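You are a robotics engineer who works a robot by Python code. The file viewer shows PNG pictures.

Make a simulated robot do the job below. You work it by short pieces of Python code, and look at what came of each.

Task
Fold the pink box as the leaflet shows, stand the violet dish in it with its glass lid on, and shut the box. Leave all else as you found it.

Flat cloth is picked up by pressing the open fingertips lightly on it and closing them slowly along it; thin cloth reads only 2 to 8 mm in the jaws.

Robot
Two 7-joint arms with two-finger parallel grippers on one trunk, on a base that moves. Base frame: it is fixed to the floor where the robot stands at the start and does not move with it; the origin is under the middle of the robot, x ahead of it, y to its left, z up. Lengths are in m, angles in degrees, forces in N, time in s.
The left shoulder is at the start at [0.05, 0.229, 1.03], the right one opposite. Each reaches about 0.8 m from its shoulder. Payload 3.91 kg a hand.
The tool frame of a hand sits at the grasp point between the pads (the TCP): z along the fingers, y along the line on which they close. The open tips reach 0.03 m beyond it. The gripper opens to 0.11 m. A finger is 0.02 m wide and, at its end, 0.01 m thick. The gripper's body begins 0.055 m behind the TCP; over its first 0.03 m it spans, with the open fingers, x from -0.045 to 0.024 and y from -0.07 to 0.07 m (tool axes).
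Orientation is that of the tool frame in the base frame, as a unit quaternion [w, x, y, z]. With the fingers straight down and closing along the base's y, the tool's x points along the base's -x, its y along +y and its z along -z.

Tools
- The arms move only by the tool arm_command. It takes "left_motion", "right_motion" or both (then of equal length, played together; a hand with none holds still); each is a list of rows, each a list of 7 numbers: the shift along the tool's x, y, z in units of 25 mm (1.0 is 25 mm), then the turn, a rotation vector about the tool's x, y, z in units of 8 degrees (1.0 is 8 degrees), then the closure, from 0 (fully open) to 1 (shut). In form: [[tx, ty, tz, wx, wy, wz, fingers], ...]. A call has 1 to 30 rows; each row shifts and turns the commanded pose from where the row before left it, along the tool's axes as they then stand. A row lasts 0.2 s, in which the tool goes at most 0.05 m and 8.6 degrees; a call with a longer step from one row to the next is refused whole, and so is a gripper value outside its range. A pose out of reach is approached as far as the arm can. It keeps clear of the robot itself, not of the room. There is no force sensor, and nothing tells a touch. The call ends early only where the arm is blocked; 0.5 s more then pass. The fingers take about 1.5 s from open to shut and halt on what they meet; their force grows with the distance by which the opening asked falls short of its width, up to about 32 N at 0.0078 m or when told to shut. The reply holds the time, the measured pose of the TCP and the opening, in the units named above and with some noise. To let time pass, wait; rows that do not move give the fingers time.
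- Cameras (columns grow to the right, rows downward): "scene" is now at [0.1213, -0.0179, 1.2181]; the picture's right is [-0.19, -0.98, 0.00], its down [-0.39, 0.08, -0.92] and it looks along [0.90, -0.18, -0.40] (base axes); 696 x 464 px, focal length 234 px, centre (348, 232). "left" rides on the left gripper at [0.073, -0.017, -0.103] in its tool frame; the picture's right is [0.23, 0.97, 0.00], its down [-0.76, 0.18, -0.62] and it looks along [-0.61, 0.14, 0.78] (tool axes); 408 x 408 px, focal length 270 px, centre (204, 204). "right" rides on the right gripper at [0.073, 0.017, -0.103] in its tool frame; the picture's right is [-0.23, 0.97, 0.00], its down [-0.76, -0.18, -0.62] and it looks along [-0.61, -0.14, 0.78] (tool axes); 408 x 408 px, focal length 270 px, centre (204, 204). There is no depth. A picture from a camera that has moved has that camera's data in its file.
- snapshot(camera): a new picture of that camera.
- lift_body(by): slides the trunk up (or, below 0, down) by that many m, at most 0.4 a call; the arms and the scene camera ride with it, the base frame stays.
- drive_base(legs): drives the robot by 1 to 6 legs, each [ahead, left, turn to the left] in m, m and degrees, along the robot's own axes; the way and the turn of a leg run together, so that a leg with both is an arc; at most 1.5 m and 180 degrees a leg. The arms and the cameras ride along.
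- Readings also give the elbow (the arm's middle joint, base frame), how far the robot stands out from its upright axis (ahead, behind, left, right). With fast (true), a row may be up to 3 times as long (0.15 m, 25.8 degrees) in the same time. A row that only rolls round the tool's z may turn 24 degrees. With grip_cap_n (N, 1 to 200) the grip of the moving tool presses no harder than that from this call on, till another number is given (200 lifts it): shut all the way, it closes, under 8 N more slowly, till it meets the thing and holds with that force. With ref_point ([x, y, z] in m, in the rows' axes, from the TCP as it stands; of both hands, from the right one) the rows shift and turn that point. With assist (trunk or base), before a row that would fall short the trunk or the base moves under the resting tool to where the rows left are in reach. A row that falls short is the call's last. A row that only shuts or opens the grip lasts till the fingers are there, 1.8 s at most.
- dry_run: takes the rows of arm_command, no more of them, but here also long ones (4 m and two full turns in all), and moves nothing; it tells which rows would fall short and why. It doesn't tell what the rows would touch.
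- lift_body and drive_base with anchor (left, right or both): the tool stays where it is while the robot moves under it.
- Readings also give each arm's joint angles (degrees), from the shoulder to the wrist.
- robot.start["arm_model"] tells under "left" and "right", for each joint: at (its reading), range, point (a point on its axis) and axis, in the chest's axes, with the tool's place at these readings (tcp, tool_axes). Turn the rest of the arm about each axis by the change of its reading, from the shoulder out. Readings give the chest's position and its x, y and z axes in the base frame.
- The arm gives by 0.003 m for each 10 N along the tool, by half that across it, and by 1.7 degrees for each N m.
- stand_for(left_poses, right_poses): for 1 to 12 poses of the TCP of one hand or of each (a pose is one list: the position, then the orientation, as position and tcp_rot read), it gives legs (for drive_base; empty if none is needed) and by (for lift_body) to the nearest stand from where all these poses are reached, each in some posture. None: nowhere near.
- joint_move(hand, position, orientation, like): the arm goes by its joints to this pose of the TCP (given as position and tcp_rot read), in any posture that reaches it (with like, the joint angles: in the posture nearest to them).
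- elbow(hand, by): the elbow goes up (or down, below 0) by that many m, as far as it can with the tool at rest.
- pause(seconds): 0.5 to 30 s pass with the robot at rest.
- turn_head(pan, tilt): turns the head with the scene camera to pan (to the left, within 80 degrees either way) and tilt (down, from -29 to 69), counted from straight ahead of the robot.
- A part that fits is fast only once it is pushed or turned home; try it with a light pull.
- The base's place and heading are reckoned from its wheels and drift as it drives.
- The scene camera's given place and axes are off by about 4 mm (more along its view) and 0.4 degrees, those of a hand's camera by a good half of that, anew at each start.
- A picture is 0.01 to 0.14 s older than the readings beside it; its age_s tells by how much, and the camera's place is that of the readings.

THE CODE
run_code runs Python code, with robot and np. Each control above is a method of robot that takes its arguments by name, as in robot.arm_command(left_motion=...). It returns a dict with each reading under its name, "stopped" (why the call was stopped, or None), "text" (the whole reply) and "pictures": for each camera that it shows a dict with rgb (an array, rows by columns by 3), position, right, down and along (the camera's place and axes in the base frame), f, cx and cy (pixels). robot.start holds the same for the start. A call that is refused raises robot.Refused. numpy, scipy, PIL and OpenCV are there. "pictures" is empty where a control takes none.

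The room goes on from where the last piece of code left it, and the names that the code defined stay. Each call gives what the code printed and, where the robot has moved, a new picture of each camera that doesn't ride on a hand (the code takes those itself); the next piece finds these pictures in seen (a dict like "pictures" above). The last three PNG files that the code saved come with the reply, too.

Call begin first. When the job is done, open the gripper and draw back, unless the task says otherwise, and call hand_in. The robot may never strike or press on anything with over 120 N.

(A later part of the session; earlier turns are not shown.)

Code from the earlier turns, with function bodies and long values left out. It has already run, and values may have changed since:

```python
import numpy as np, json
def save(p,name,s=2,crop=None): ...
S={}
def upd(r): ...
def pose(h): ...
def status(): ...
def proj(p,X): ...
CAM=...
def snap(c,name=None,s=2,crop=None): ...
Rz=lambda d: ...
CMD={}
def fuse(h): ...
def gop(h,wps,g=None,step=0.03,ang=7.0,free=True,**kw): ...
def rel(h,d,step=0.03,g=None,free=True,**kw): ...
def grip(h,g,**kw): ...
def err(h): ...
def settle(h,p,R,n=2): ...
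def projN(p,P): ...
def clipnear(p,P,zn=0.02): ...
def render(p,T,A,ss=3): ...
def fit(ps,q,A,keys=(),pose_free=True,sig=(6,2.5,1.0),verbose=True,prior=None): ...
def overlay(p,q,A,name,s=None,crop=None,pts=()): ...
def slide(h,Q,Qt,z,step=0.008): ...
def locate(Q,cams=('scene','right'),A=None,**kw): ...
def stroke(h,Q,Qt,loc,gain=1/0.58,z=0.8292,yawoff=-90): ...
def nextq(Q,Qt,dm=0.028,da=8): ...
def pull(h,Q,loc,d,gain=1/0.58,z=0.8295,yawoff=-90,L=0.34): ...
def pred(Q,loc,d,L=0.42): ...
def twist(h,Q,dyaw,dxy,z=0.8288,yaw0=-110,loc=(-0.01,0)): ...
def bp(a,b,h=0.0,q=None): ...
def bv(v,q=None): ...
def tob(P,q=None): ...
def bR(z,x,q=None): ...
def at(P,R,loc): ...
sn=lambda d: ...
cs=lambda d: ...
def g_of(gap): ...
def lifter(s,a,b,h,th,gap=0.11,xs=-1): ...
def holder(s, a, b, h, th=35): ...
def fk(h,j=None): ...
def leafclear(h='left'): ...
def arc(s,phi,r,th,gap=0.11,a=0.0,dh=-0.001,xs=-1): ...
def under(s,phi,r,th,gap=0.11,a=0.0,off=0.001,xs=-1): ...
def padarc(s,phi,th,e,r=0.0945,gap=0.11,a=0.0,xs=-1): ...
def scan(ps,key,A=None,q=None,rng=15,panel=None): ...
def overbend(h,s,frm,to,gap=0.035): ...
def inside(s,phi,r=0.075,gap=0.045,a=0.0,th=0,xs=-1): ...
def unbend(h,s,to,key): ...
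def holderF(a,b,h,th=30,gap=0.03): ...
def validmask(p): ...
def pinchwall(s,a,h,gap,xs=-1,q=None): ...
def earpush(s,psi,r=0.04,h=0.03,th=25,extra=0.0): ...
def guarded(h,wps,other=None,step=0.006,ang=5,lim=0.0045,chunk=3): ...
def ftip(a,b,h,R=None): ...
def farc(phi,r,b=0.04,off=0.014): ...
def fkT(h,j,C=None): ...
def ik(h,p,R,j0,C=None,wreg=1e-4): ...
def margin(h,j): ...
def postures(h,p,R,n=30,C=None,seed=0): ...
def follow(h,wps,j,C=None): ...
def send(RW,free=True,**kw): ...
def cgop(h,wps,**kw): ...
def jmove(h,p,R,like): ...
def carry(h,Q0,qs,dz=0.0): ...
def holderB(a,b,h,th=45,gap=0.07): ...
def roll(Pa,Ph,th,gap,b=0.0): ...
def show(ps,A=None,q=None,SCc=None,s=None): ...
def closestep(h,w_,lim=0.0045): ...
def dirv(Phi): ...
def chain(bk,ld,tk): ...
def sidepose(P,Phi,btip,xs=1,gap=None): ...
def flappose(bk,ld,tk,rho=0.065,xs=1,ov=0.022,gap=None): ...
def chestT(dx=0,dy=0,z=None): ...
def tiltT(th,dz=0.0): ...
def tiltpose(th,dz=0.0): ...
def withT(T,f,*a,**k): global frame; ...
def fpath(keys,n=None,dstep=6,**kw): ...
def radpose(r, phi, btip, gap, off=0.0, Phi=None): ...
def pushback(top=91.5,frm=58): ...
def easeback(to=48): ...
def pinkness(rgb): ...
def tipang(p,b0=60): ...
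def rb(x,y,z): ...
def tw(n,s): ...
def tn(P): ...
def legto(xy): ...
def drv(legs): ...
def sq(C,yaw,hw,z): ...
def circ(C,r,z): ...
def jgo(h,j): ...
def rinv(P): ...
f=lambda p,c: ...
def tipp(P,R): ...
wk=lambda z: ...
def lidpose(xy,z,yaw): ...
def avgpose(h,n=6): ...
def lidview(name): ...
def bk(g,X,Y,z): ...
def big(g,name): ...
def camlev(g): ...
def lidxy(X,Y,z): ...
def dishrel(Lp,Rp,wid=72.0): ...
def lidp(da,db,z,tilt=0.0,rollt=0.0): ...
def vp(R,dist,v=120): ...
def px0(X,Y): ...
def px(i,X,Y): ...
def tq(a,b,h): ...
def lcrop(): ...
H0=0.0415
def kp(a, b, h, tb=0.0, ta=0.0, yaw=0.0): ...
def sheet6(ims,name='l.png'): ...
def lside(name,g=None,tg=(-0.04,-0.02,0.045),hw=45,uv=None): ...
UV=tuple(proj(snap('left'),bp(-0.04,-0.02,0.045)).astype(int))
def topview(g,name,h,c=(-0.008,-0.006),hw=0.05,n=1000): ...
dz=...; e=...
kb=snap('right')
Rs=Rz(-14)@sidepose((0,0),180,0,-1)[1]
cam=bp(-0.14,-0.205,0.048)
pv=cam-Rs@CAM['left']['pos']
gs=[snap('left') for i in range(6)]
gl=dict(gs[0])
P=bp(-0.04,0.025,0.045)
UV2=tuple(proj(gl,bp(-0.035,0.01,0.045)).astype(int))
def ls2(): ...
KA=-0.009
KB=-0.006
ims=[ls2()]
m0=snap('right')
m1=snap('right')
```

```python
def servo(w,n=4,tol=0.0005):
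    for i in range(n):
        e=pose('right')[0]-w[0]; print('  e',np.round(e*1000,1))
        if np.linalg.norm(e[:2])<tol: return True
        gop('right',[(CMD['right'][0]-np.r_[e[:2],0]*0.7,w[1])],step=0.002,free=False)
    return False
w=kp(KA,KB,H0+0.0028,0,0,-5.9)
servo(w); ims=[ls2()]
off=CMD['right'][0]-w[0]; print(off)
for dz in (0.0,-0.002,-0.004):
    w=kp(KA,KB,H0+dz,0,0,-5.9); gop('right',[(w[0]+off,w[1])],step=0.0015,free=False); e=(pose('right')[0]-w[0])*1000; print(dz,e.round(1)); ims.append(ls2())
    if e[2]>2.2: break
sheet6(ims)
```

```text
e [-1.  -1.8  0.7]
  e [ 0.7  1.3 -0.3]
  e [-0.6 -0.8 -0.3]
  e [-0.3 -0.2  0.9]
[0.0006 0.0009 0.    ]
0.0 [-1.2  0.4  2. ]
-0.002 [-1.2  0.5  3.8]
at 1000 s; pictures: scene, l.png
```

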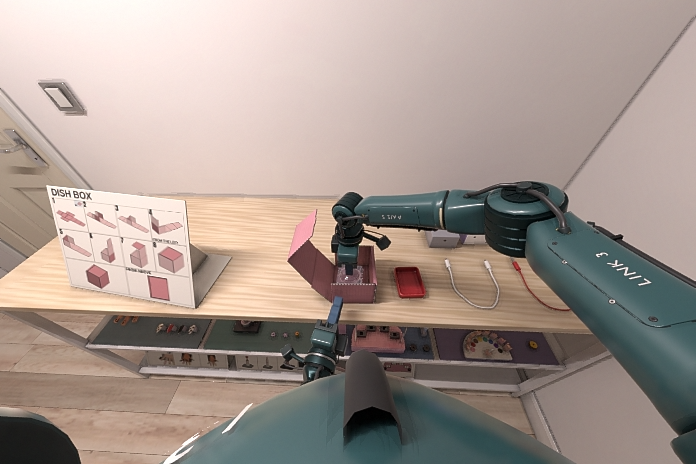

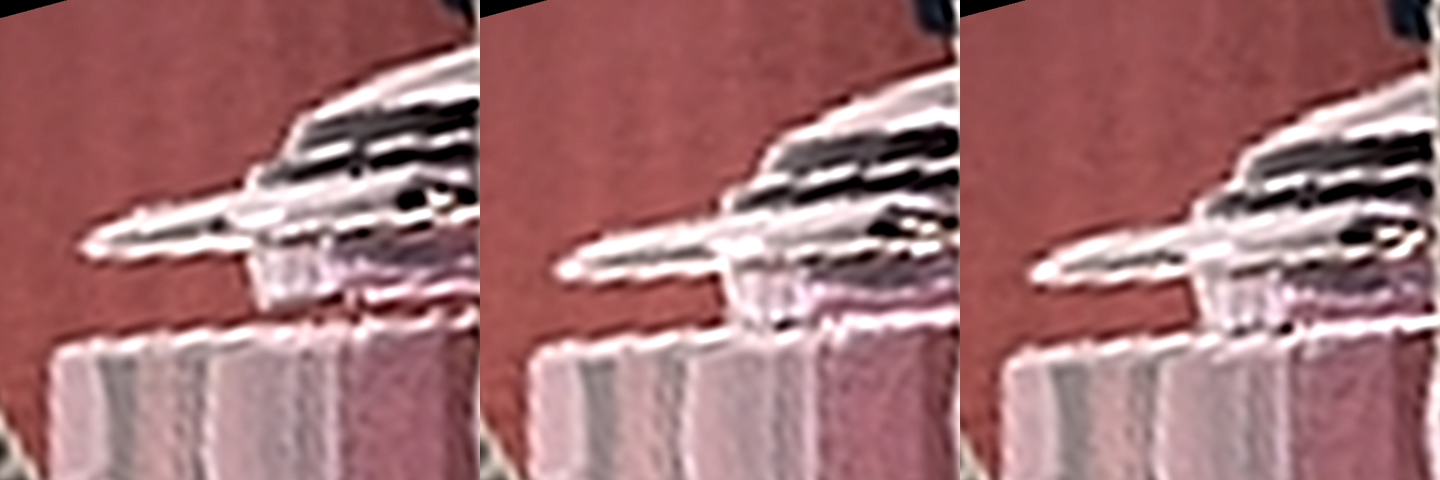

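```python
w0=kp(KA,KB,H0+0.0012,0,0,-5.9); ims=[]
for i in range(5):
    e=pose('right')[0]-w0[0]
    if e[2]<0.0000 and i>0 and np.linalg.norm(e[:2])<0.0008: break
    off=off-np.r_[e[:2],0]*0.8
    gop('right',[(w0[0]+off,w0[1])],step=0.0015,free=False); print(i,((pose('right')[0]-w0[0])*1000).round(1),(off*1000).round(1)); 
    e=pose('right')[0]-w0[0]
    if np.linalg.norm(e[:2])<0.0005: break
ims.append(ls2())
for dz in (-0.001,-0.003,-0.005):
    w=kp(KA,KB,H0+dz,0,0,-5.9); gop('right',[(w[0]+off,w[1])],step=0.0015,free=False); e=(pose('right')[0]-w[0])*1000; print(dz,e.round(1)); ims.append(ls2())
    if e[2]>2.2: break
sheet6(ims)
```

```text
0 [-0.7  0.5  0.8] [1.6 0.5 0. ]
1 [ 0.6 -0.4  1.4] [2.1 0.1 0. ]
2 [ 0.8 -0.5  1.3] [1.6 0.4 0. ]
3 [ 0.5 -0.4  1.3] [1.  0.8 0. ]
4 [ 0.2 -0.1  1.2] [0.6 1.1 0. ]
-0.001 [0.5 1.1 2. ]
-0.003 [0.6 1.3 3.8]
at 1003 s; pictures: scene, l.png
```

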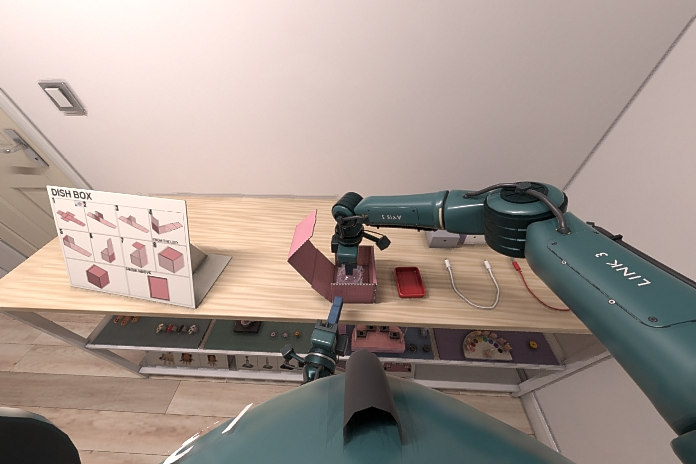

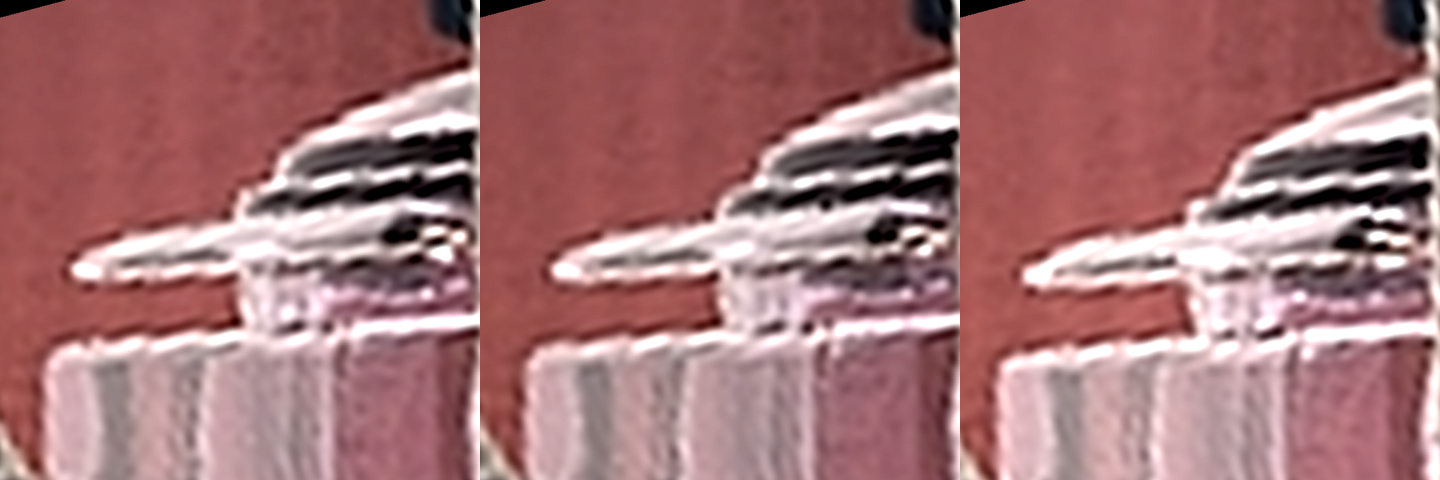

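```python
def plugoff(im=None):
    im=np.array((im or ls2()).crop((150,50,850,750)).resize((480,480))).astype(float)
    return im
off=off+bv((0.0018,-0.0004,0))
w=kp(KA,KB,H0+0.0022,0,0,-5.9); gop('right',[(w[0]+off,w[1])],step=0.0015,free=False); print(((pose('right')[0]-w[0])*1000).round(1))
ims=[ls2()]; m2=snap('right')
for dz in (0.0,-0.002,-0.004):
    w=kp(KA,KB,H0+dz,0,0,-5.9); gop('right',[(w[0]+off,w[1])],step=0.0015,free=False); e=(pose('right')[0]-w[0])*1000; print(dz,e.round(1)); ims.append(ls2())
    if e[2]>2.2: break
sheet6(ims); save(snap('right'),'r.png',5,(90,30,320,230))
```

```text
[-0.2 -2.5 -0.6]
0.0 [ 0.1 -2.3  1.4]
-0.002 [-0.1 -1.2  3.6]
at 1005 s; pictures: scene, l.png, r.png
```

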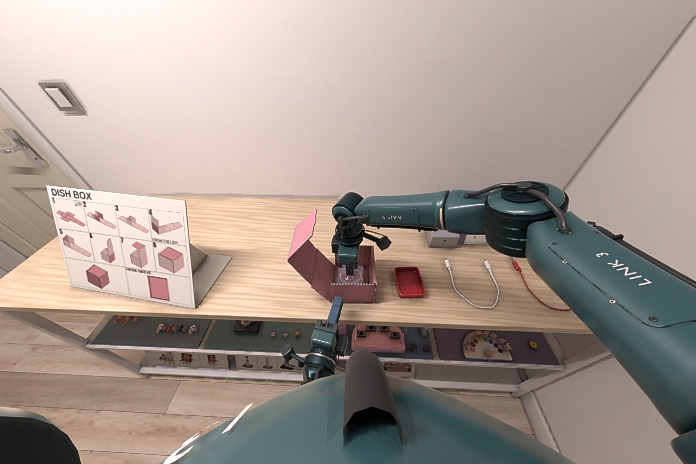

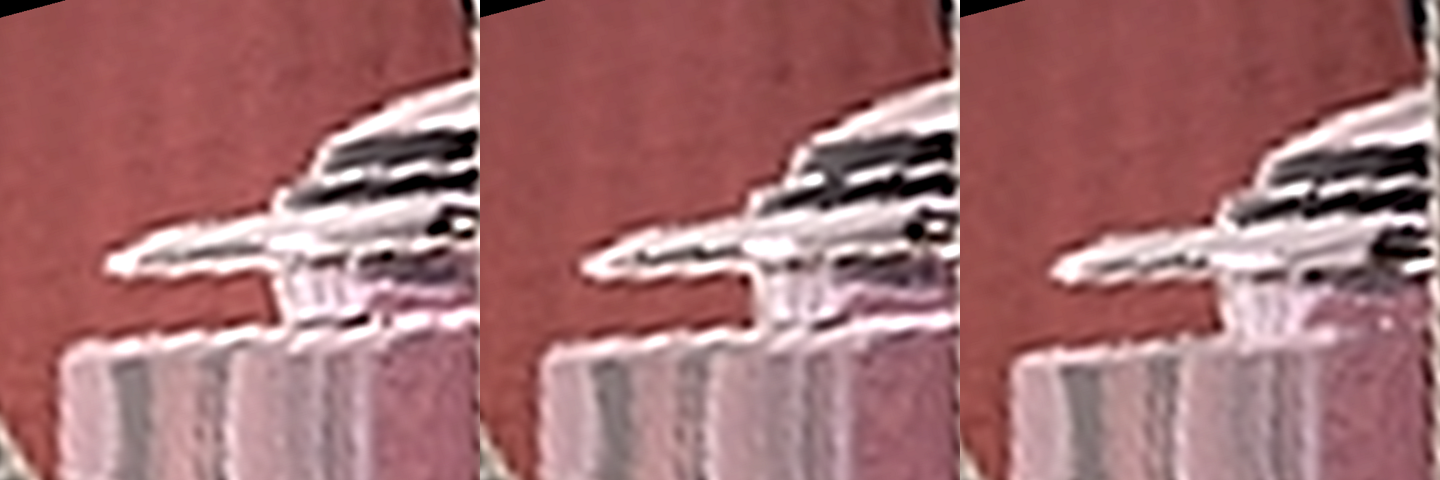

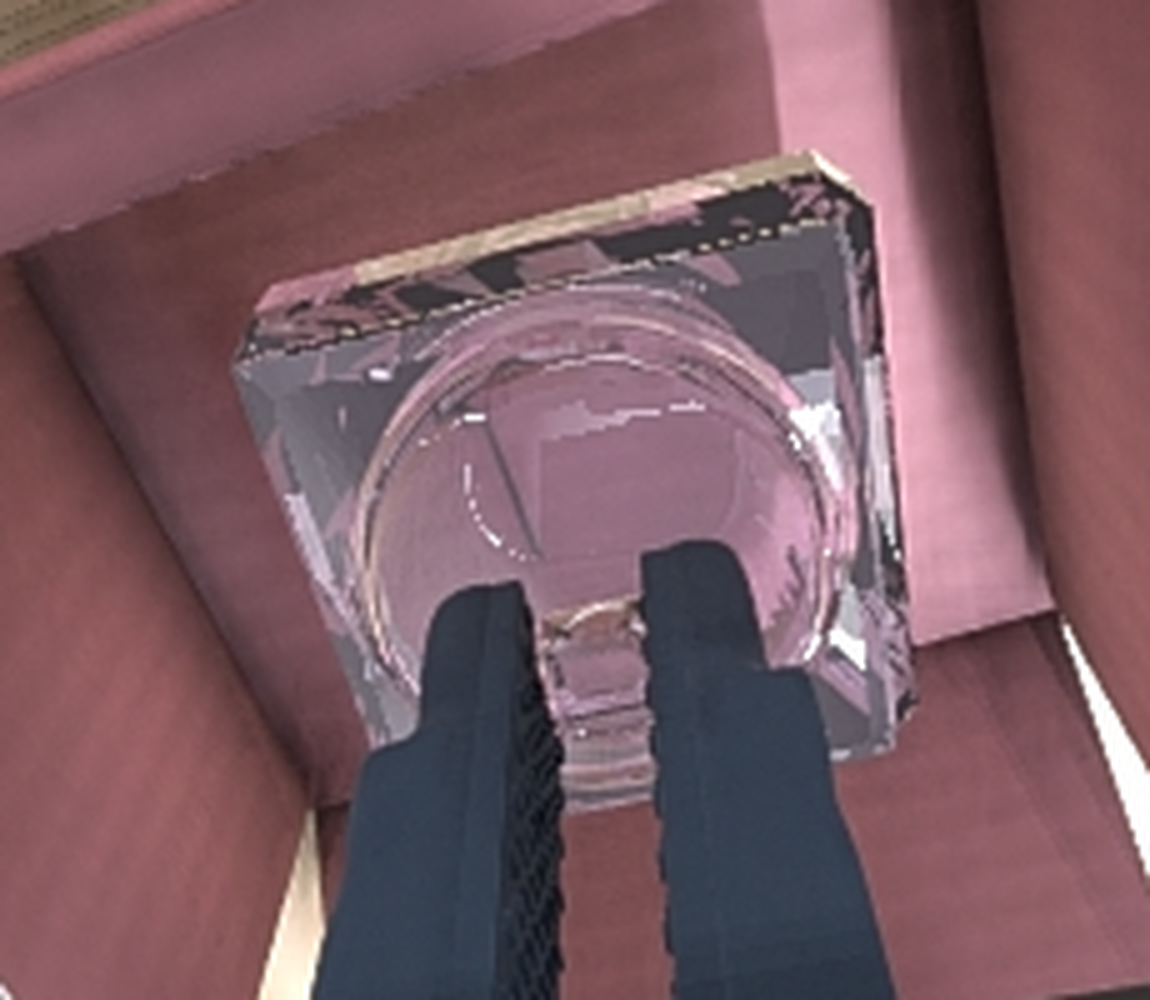

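```python
w=kp(KA,KB,H0+0.002,0,0,-5.9); gop('right',[(w[0]+off,w[1])],step=0.0015,free=False); print(((pose('right')[0]-w[0])*1000).round(1))
ims=[ls2()]
grip('right',g_of(0.03)); upd(robot.pause(seconds=0.6)); ims.append(ls2())
gop('right',[tq(-0.0088,KB,0.085)+(g_of(0.06),)],step=0.005)
kc=snap('right'); ims.append(ls2()); sheet6(ims); topview(kc,'r.png',0.0435)
```

```text
[-0.5 -1.3 -0.3]
at 1008 s; pictures: scene, l.png, r.png
```

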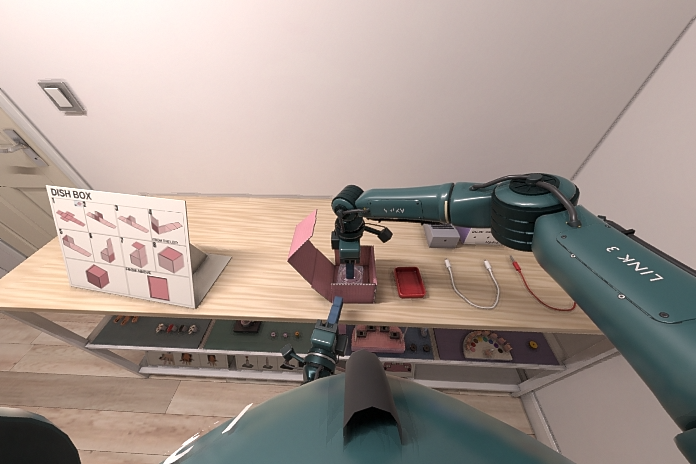

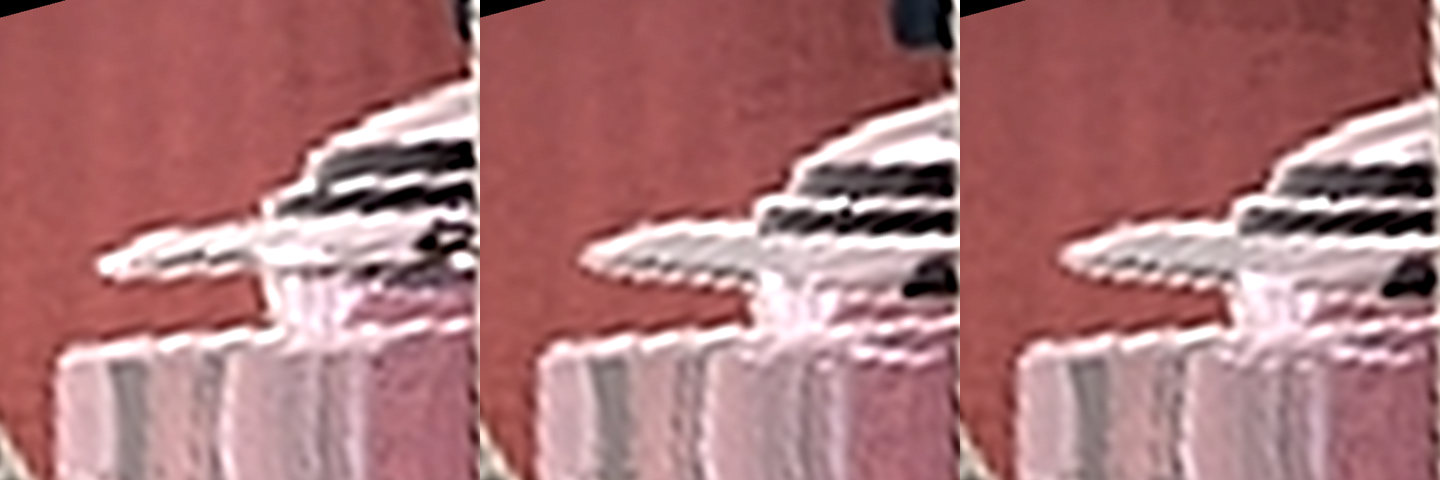

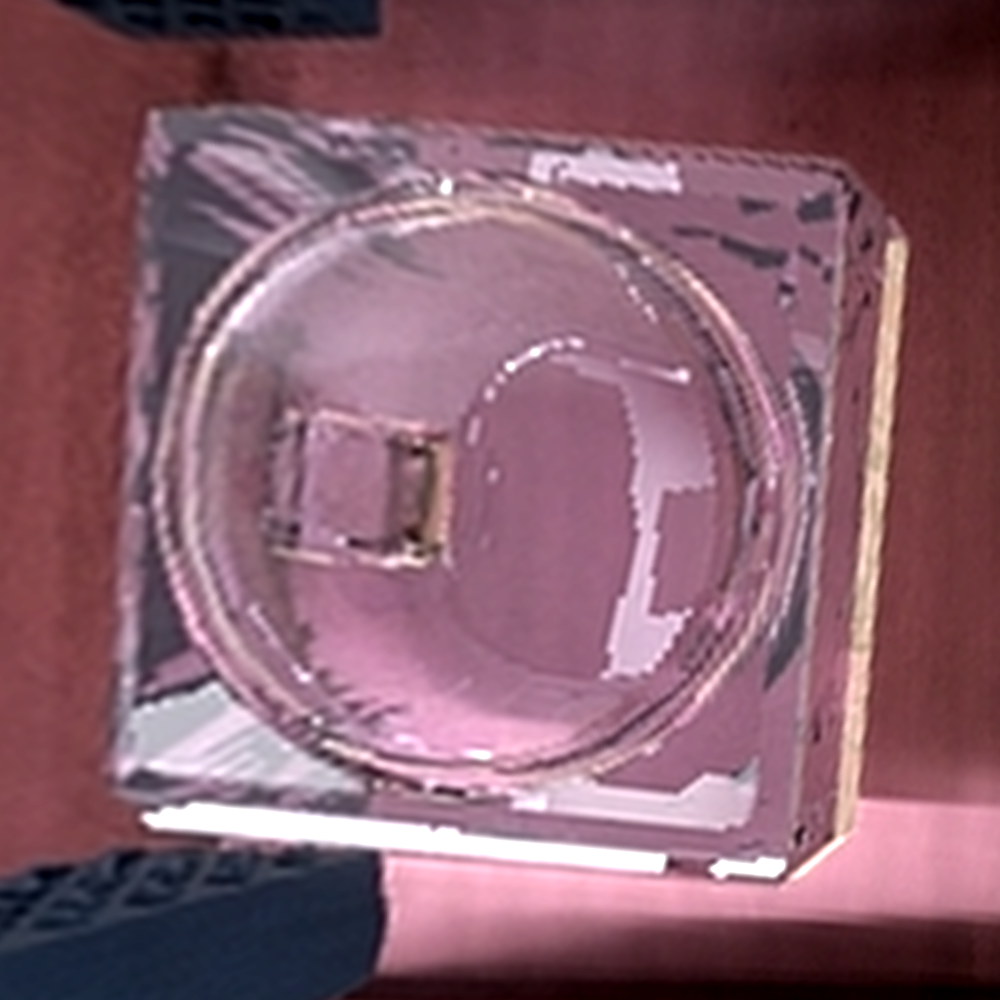

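```python
KA=-0.008;KB=-0.0066;KY=-5.3
gop('right',[kp(KA,KB,H0+0.008,5,0,KY)+(g_of(0.025),),kp(KA,KB,H0-0.0013,5,0,KY)],step=0.004,ang=3); print(err('right'))
grip('right',g_of(0.016),grip_cap_n=14); grip('right',1.0,grip_cap_n=14); print(S['right_finger_gap'],err('right'))
ims=[ls2()]
gop('right',[kp(KA,KB-0.0007,H0-0.0004,2.5,0,KY),kp(KA,KB-0.0007,H0-0.0004,0,0,KY)],step=0.001,ang=0.7,free=False); print(err('right')); ims.append(ls2())
for dz in (-0.002,-0.0035,-0.005):
    gop('right',[kp(KA,KB-0.0003,H0+dz,0,0,KY)],step=0.001,free=False); e=err('right')[0]; print(dz,e); ims.append(ls2())
    if e[2]>2.5: break
gop('right',[kp(KA,KB-0.0003,H0+dz+max(0,e[2]/1000-0.0003),0,0,KY)],step=0.001,free=False)
grip('right',g_of(0.03)); upd(robot.pause(seconds=0.5)); ims.append(ls2())
gop('right',[tq(-0.0088,KB,0.085)+(g_of(0.06),)],step=0.005)
kd=snap('right'); sheet6(ims); topview(kd,'r.png',0.0435)
```

```text
(array([-0.7, -1. , -0.8]), array([0.1, 0.2, 0.1]))
0.0115 (array([-0.6, -0.7, -0.3]), array([ 0.2,  0.2, -0. ]))
(array([-1.1,  0.9, -1.1]), array([0.2, 0.2, 0.2]))
-0.002 [0.1 0.6 0.3]
-0.0035 [0.1 0.6 1.7]
-0.005 [0.2 0.7 3.1]
at 1019 s; pictures: scene, l.png, r.png
```

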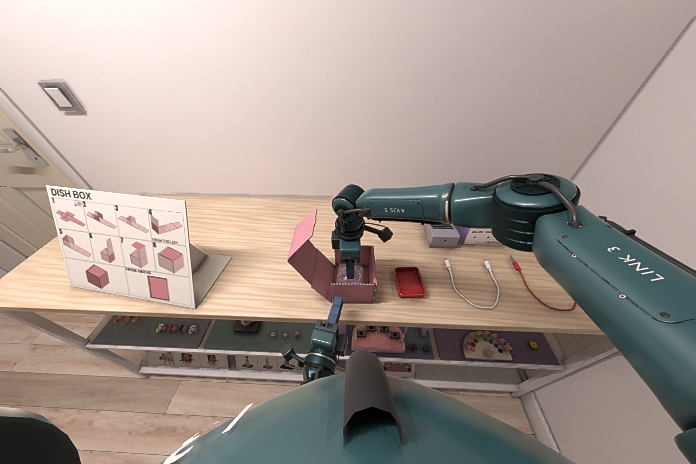

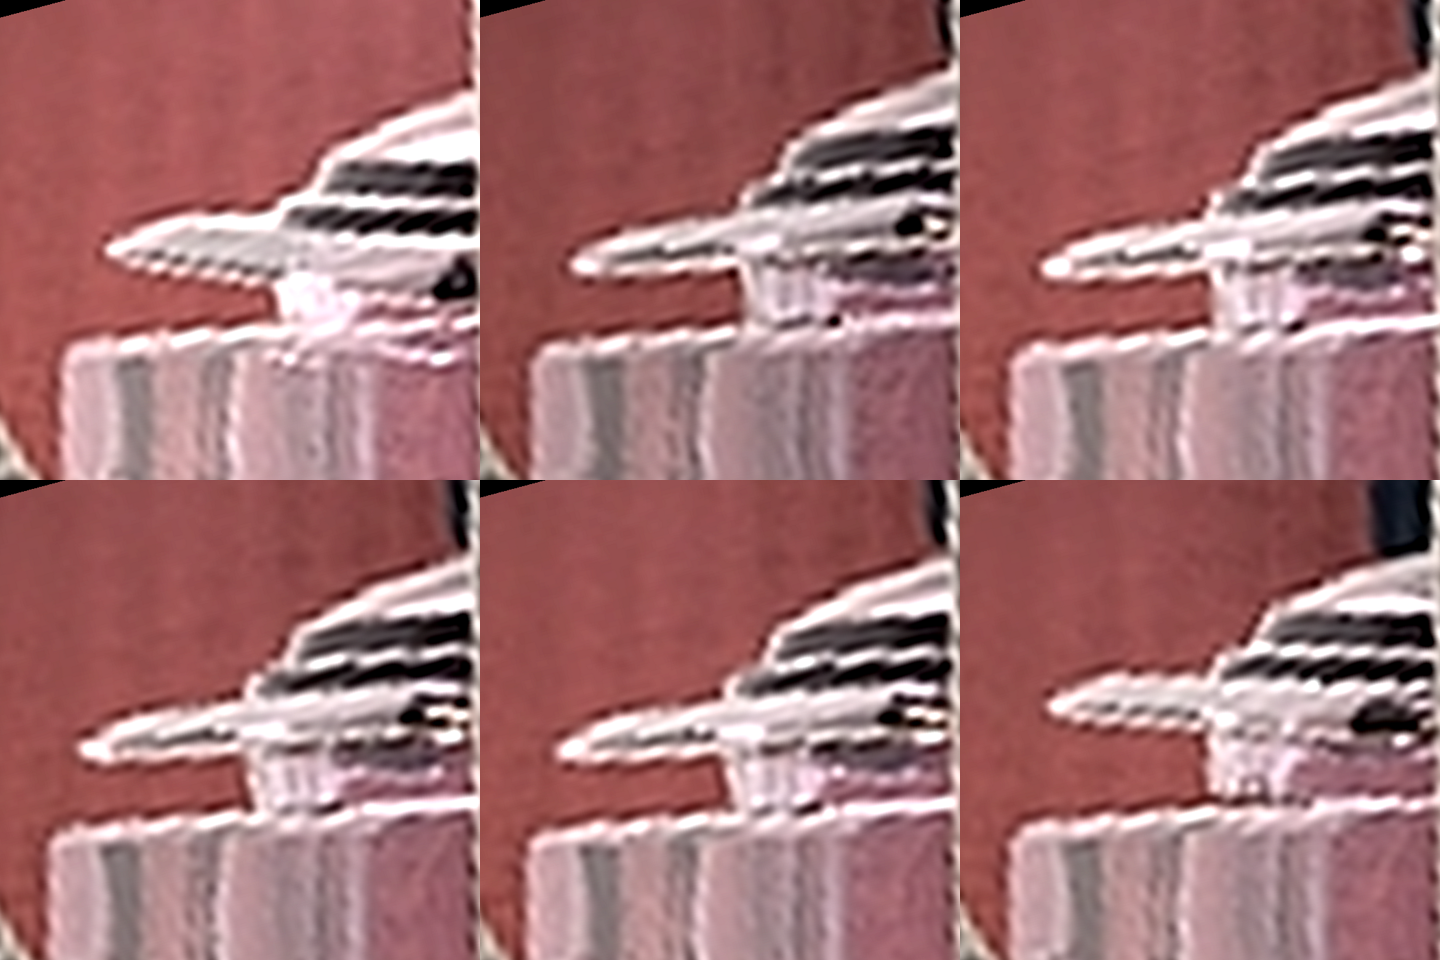

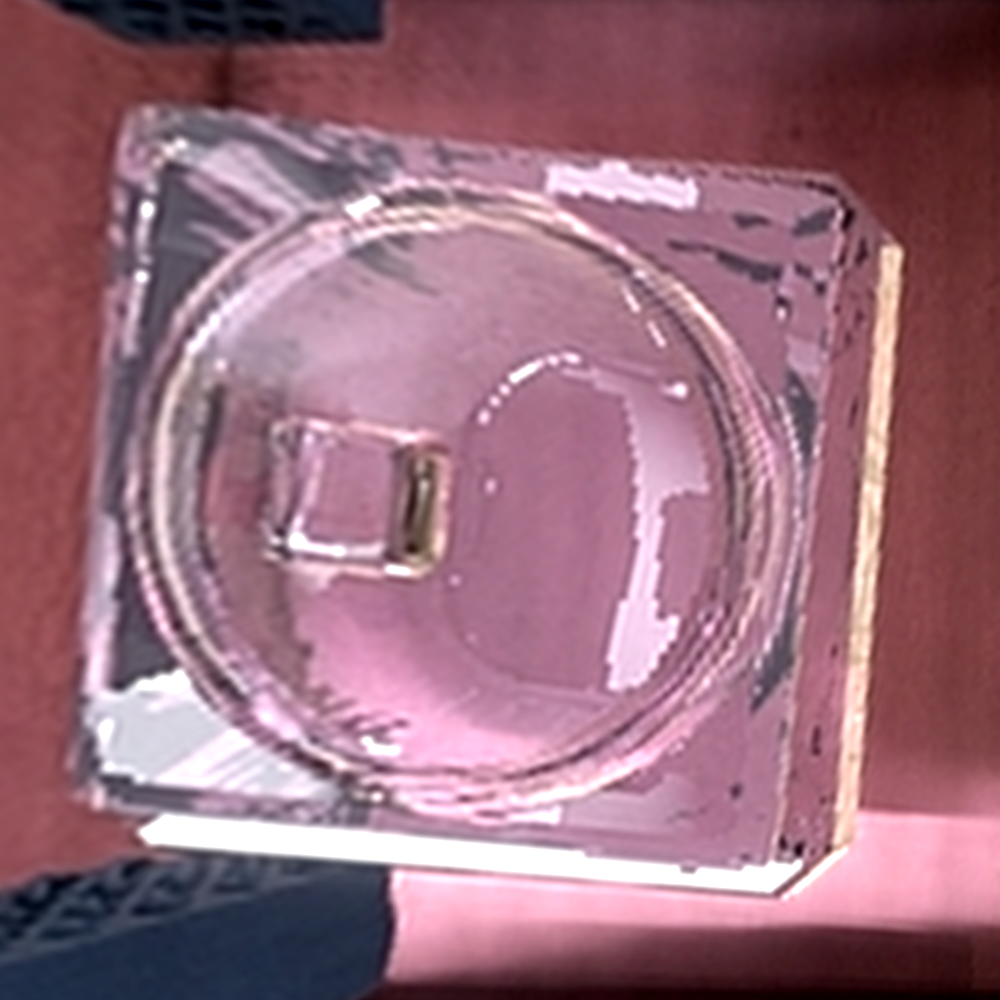

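```python
KA=-0.0095;KB=-0.006;KY=-7.0
u_=np.array([0.42,-0.9])
def kq(d,h,f): return kp(KA+u_[0]*d/1000,KB+u_[1]*d/1000,H0+h/1000,5.7*f,-2.6*f,KY)
gop('right',[kq(0,8,1)+(g_of(0.025),),kq(0,-0.5,1)],step=0.004,ang=3); print(err('right'))
grip('right',g_of(0.016),grip_cap_n=20); grip('right',1.0,grip_cap_n=20); print(S['right_finger_gap'],err('right'))
ims=[ls2()]
gop('right',[kq(3,-0.5,1)],step=0.001,free=False); print(err('right')); ims.append(ls2())
gop('right',[kq(4,-0.5,0.5),kq(4.5,-0.6,0)],step=0.0005,ang=0.7,free=False); print(err('right')); ims.append(ls2())
gop('right',[kq(4,-2.5,0)],step=0.001,free=False); e=err('right')[0]; print(e); ims.append(ls2())
sheet6(ims); save(snap('right'),'r.png',5,(90,30,320,230))
```

```text
(array([ 0.3,  0.1, -0.6]), array([-0. ,  0. ,  0.1]))
0.0115 (array([-0.1,  0.3, -0.2]), array([-0.2,  0. ,  0.3]))
(array([-0.4,  0.8,  0. ]), array([-0. ,  0.1,  0.2]))
(array([ 0.5, -3.1,  0.3]), array([-0.2, -0.1, -0. ]))
[-1.   0.6  1.8]
at 1027 s; pictures: scene, l.png, r.png
```

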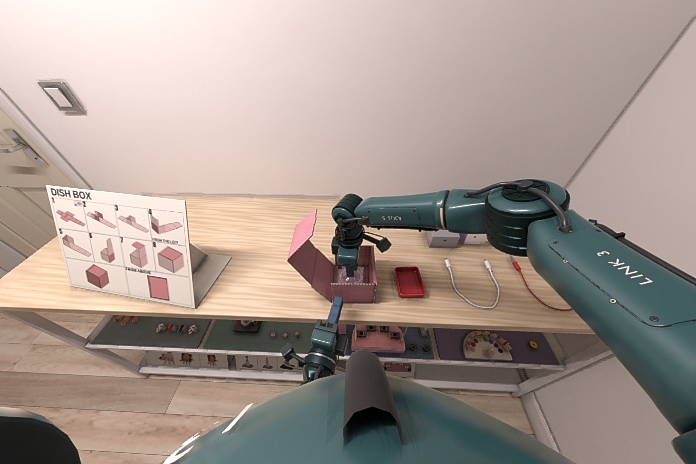

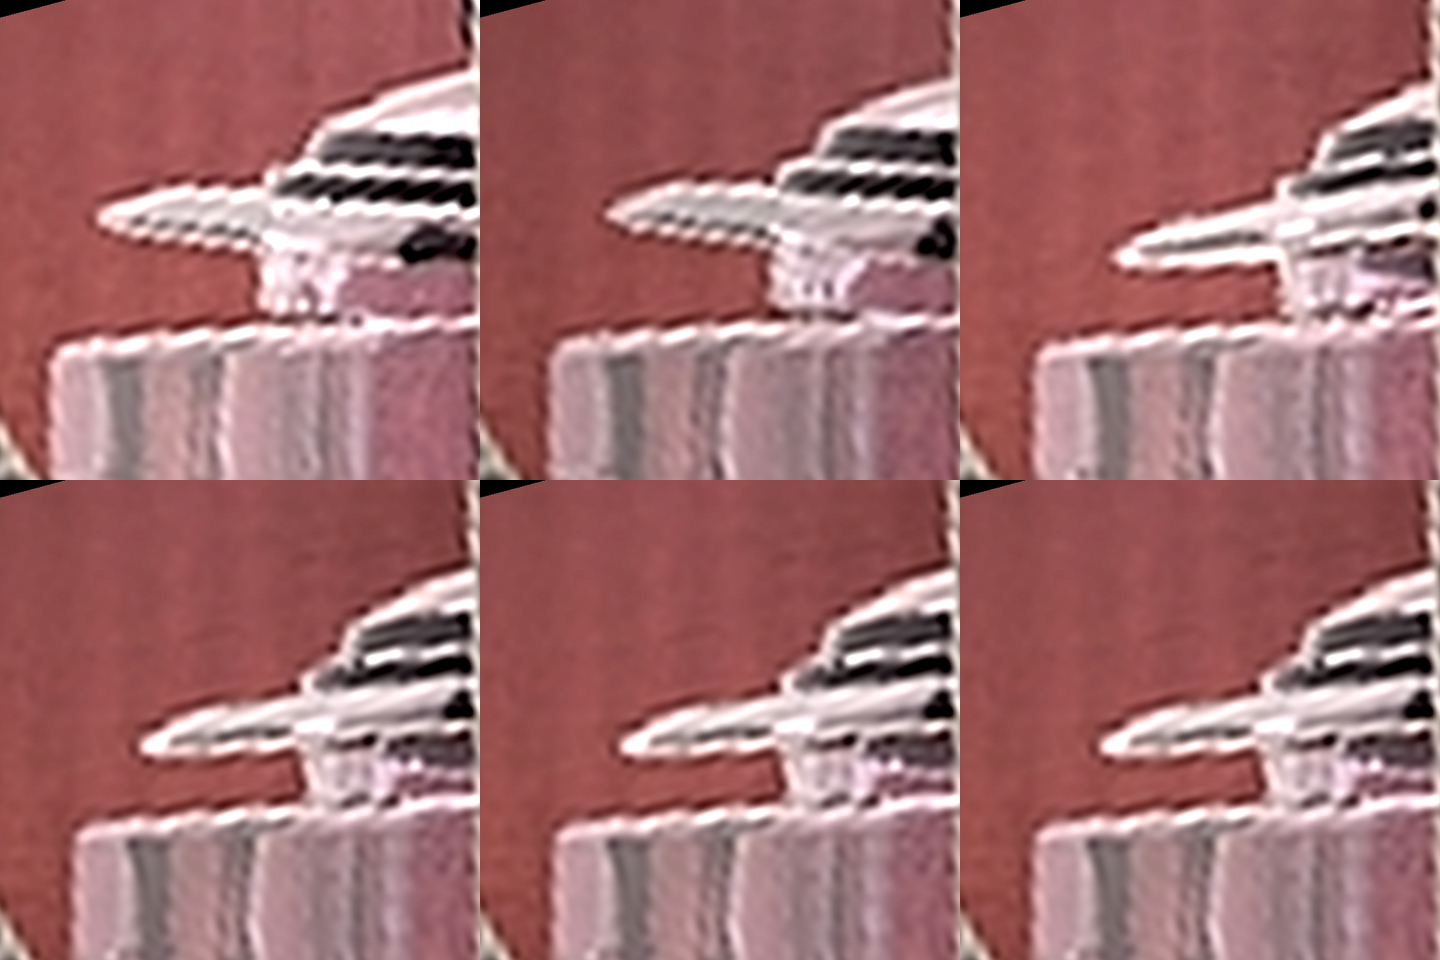

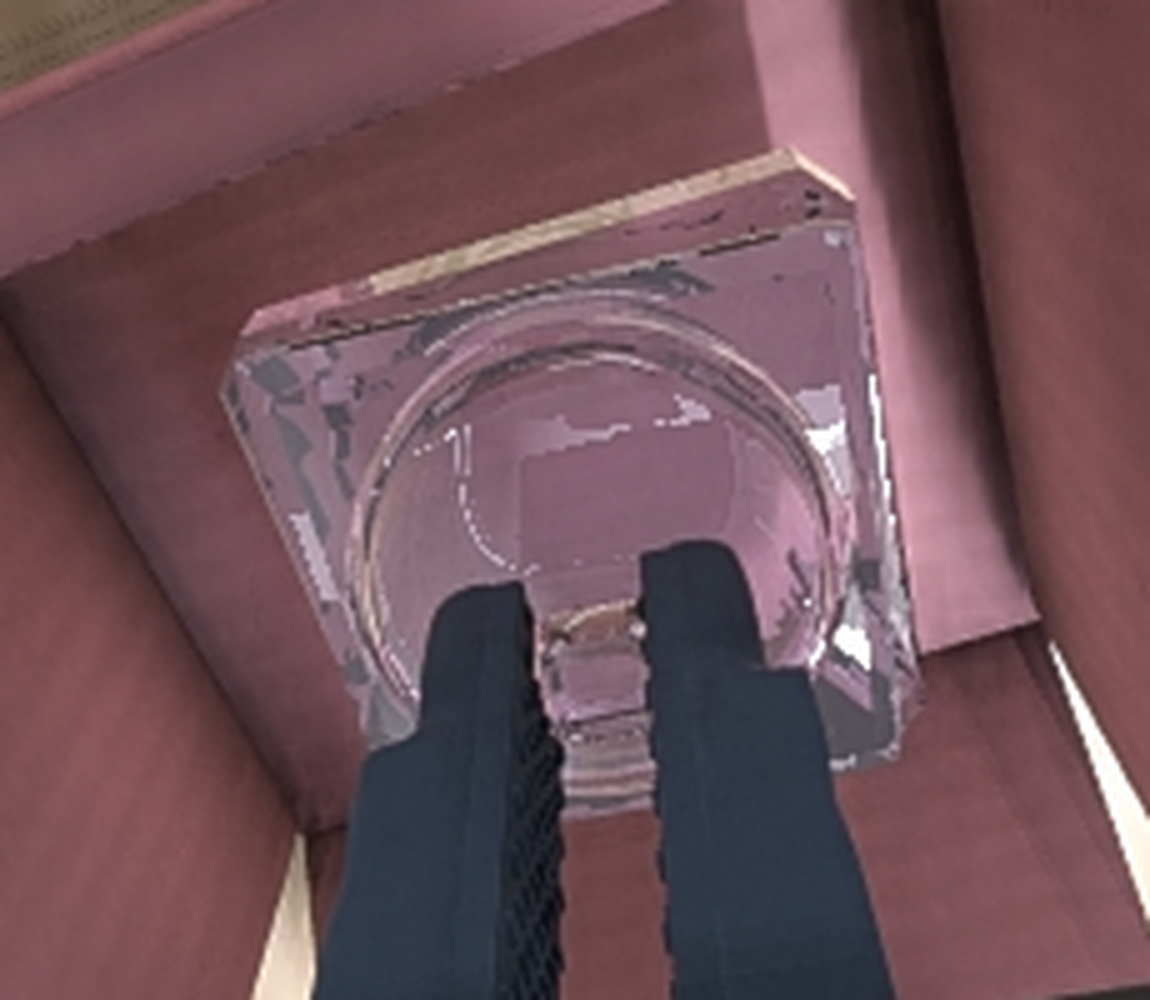

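```python
KA2=KA+u_[0]*0.004-0.001;KB2=KB+u_[1]*0.004+0.001;KY=-2.5
gop('right',[kq(4,1.5,0)[:1]+(CMD['right'][1],)],step=0.0015,free=False)
gop('right',[kp(KA2,KB2,H0+0.0012,0,0,KY)],step=0.001,ang=1.5,free=False); print(err('right'),KA2,KB2)
def avgsnap(c,n=4):
    gs=[snap(c) for i in range(n)]; g=dict(gs[0]); g['rgb']=np.mean([x['rgb'] for x in gs],0).astype(np.uint8); return g
n1=avgsnap('right'); topview(n1,'r.png',0.0435,c=(-0.008,-0.008)); topview(m0,'r2.png',0.0435,c=(-0.009,-0.006))
sheet6([ls2()])
```

```text
(array([ 0.4,  0.1, -0.4]), array([ 0.1, -0.1,  0. ])) -0.008820000000000001 -0.0086
at 1029 s; pictures: scene, r.png, r2.png, l.png
```

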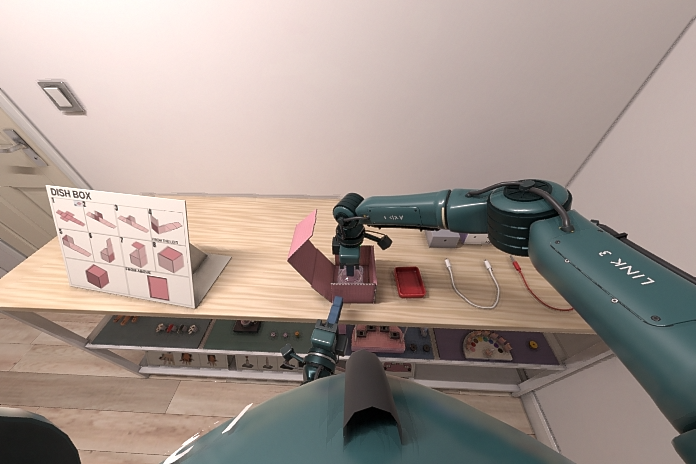

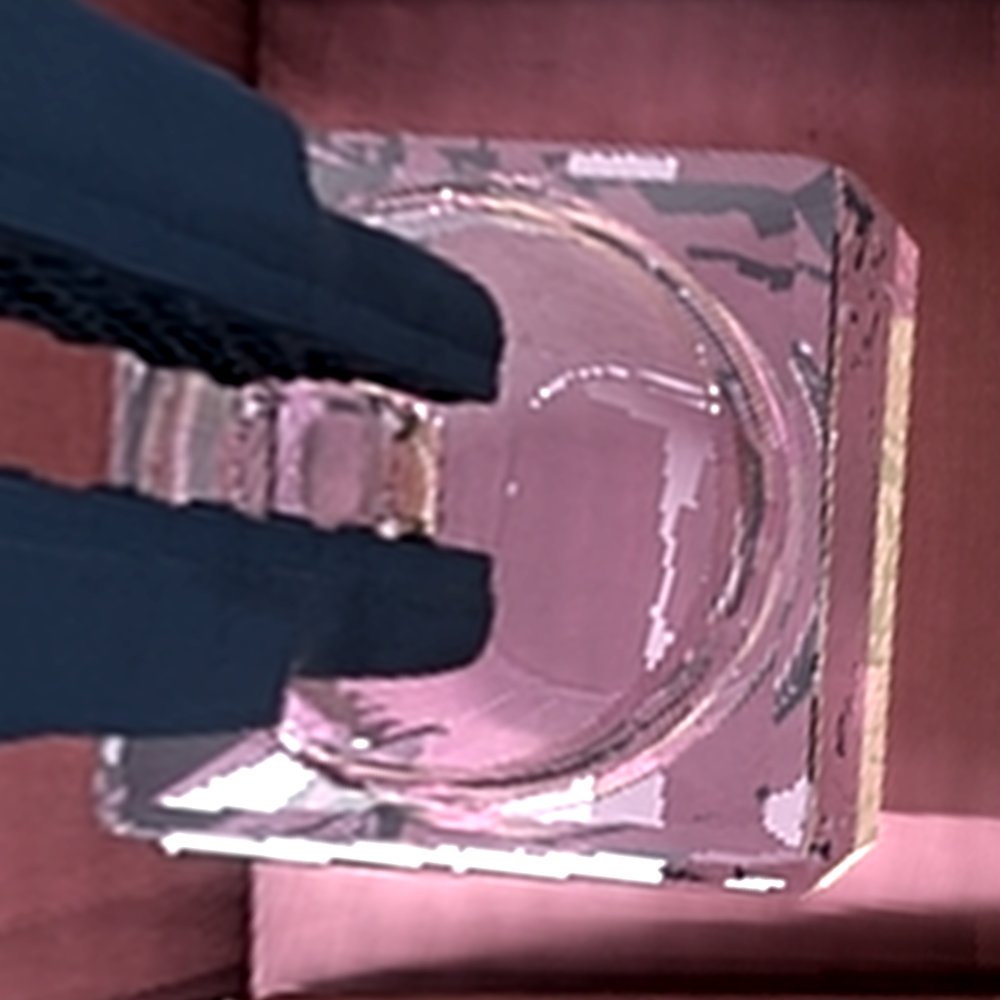

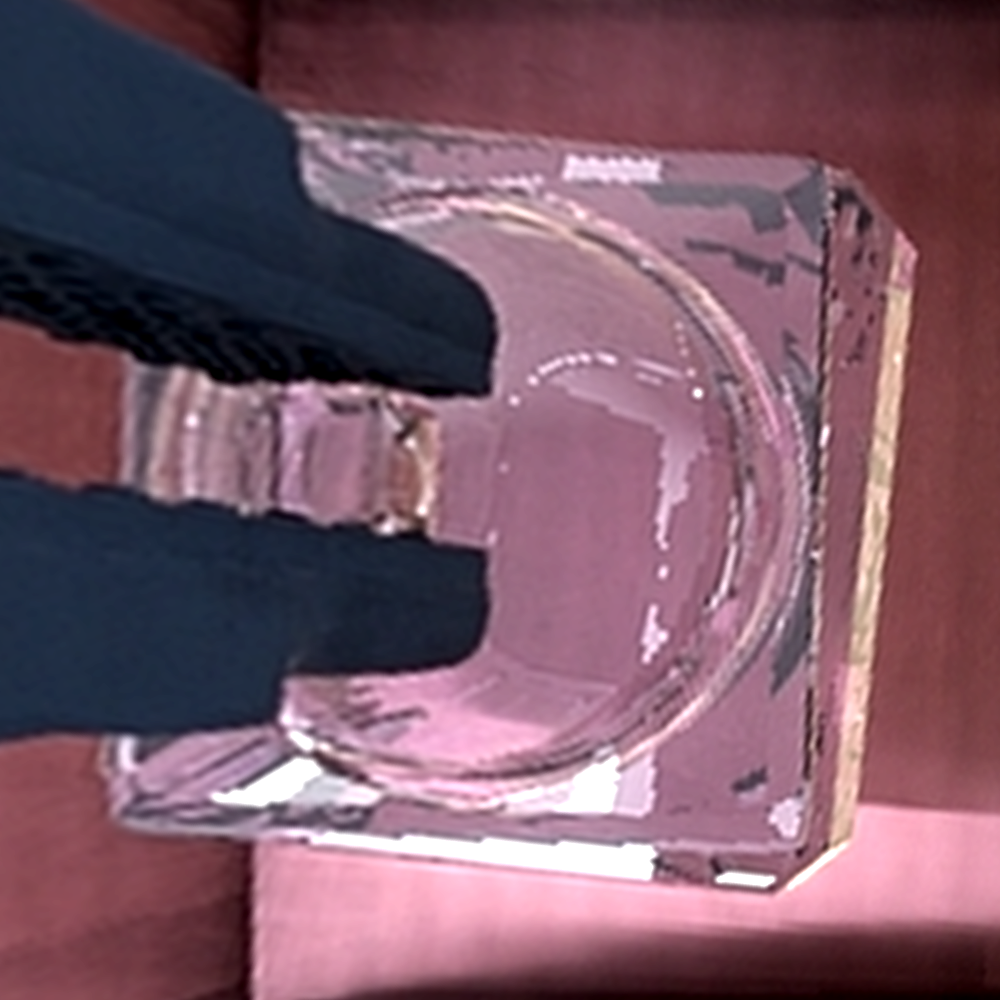

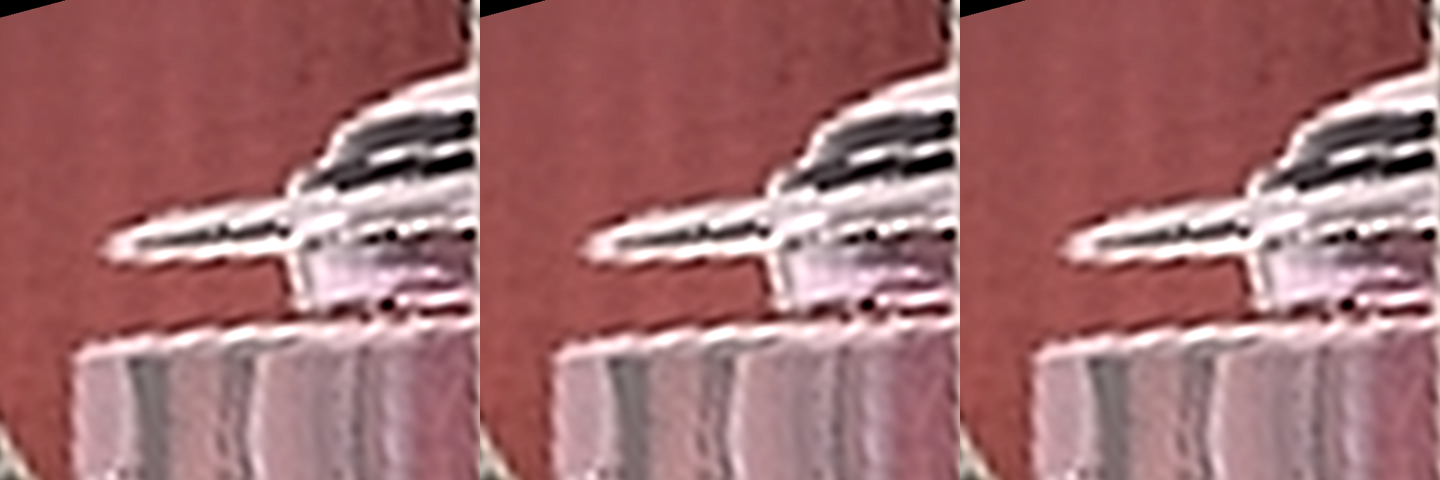

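```python
import inspect
status()
```

```text
left [ 0.6491 -0.3819  0.8657] z [ 0.996 -0.088 -0.002] y [ 0.002 -0.     1.   ] gap 0.01 j [-3.1, 20.4, -55.6, 96.0, -94.8, -43.4, 18.8]
right [ 0.7672 -0.3989  0.8978] z [ 0.001  0.001 -1.   ] y [-0.994 -0.11  -0.001] gap 0.0115 j [81.9, 3.5, -109.9, 63.4, -88.1, 68.2, 153.3]
base [0.2669, -0.4808, 9.0] chest [0.2653, -0.4829, 1.2503] t 1028.7
at 1029 s; pictures: none, as the robot has not moved
```

```python
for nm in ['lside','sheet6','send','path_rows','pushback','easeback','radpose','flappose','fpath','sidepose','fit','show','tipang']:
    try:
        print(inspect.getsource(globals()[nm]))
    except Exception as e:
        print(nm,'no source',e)
n2=avgsnap('right'); topview(n2,'top.png',0.0435)
r=ls2()
print(type(r))
try:
    r.save('side.png')
except Exception as e: print(e)
```

```text
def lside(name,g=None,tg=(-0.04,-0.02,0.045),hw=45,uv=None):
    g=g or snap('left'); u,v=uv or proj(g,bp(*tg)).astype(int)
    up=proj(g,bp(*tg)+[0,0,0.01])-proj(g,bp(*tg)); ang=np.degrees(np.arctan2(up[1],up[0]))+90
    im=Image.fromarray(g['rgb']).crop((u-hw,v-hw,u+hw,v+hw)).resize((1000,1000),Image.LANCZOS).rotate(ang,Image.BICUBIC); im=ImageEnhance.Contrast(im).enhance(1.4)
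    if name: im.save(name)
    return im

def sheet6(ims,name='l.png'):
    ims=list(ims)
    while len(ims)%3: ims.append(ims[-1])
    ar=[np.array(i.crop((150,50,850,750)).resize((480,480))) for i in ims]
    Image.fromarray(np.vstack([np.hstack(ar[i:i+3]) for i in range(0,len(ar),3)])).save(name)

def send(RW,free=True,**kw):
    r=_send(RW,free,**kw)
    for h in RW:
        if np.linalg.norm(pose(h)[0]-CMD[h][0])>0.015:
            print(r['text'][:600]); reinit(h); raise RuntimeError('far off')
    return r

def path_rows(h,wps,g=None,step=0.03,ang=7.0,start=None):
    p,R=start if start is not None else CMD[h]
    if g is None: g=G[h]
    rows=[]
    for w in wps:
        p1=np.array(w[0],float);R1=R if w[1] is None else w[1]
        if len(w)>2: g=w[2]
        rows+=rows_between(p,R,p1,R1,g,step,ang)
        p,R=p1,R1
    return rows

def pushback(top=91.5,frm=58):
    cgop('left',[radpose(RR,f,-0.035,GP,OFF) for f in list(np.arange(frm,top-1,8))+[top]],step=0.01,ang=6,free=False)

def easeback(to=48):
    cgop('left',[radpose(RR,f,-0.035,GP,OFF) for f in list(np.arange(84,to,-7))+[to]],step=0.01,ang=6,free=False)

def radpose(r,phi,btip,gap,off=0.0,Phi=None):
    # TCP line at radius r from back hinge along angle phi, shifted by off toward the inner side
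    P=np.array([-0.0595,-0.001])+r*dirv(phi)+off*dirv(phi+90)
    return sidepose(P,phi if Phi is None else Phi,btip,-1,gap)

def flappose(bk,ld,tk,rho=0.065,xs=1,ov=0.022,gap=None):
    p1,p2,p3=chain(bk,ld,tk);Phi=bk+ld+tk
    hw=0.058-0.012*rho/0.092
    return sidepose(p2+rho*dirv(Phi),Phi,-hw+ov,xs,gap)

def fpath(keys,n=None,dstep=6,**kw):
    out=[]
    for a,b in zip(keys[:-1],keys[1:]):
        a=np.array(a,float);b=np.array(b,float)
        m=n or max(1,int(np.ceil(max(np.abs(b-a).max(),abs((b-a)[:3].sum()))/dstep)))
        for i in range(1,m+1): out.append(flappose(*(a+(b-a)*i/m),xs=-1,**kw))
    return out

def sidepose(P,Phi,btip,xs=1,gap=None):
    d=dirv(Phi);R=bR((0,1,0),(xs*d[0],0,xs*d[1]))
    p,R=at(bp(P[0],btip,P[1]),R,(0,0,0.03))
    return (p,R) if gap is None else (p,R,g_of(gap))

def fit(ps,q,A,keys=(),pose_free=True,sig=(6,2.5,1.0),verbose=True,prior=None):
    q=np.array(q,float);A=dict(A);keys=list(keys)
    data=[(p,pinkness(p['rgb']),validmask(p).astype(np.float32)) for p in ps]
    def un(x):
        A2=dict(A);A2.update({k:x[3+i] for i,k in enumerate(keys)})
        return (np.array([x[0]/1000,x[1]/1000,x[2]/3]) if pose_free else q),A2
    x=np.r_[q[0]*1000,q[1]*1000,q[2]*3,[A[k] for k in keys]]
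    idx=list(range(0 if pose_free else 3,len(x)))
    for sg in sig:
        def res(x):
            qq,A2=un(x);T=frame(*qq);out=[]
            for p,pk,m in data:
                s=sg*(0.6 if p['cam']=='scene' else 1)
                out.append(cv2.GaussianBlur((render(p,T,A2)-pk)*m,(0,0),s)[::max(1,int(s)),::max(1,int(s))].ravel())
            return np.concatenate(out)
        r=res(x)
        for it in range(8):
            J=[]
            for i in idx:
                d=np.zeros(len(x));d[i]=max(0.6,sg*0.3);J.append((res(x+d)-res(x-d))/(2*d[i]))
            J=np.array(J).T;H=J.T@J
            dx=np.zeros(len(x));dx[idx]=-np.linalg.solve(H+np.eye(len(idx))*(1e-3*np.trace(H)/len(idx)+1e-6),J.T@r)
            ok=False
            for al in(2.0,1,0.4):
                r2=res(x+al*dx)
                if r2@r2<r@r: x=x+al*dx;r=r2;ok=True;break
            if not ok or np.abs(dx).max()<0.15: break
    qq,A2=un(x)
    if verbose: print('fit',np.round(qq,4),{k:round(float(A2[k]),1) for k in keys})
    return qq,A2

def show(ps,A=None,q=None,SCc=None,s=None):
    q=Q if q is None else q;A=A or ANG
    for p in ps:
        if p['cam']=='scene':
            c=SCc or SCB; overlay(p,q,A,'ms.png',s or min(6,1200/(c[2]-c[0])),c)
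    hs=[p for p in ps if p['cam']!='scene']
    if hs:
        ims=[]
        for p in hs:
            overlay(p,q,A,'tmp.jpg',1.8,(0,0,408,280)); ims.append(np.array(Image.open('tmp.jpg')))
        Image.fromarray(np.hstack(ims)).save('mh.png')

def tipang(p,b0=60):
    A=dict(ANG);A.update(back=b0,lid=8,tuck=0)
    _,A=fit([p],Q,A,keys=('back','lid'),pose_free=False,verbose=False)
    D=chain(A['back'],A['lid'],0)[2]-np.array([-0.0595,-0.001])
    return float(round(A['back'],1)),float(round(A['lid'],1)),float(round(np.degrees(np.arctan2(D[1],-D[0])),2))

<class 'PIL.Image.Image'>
at 1029 s; pictures: top.png, side.png
```

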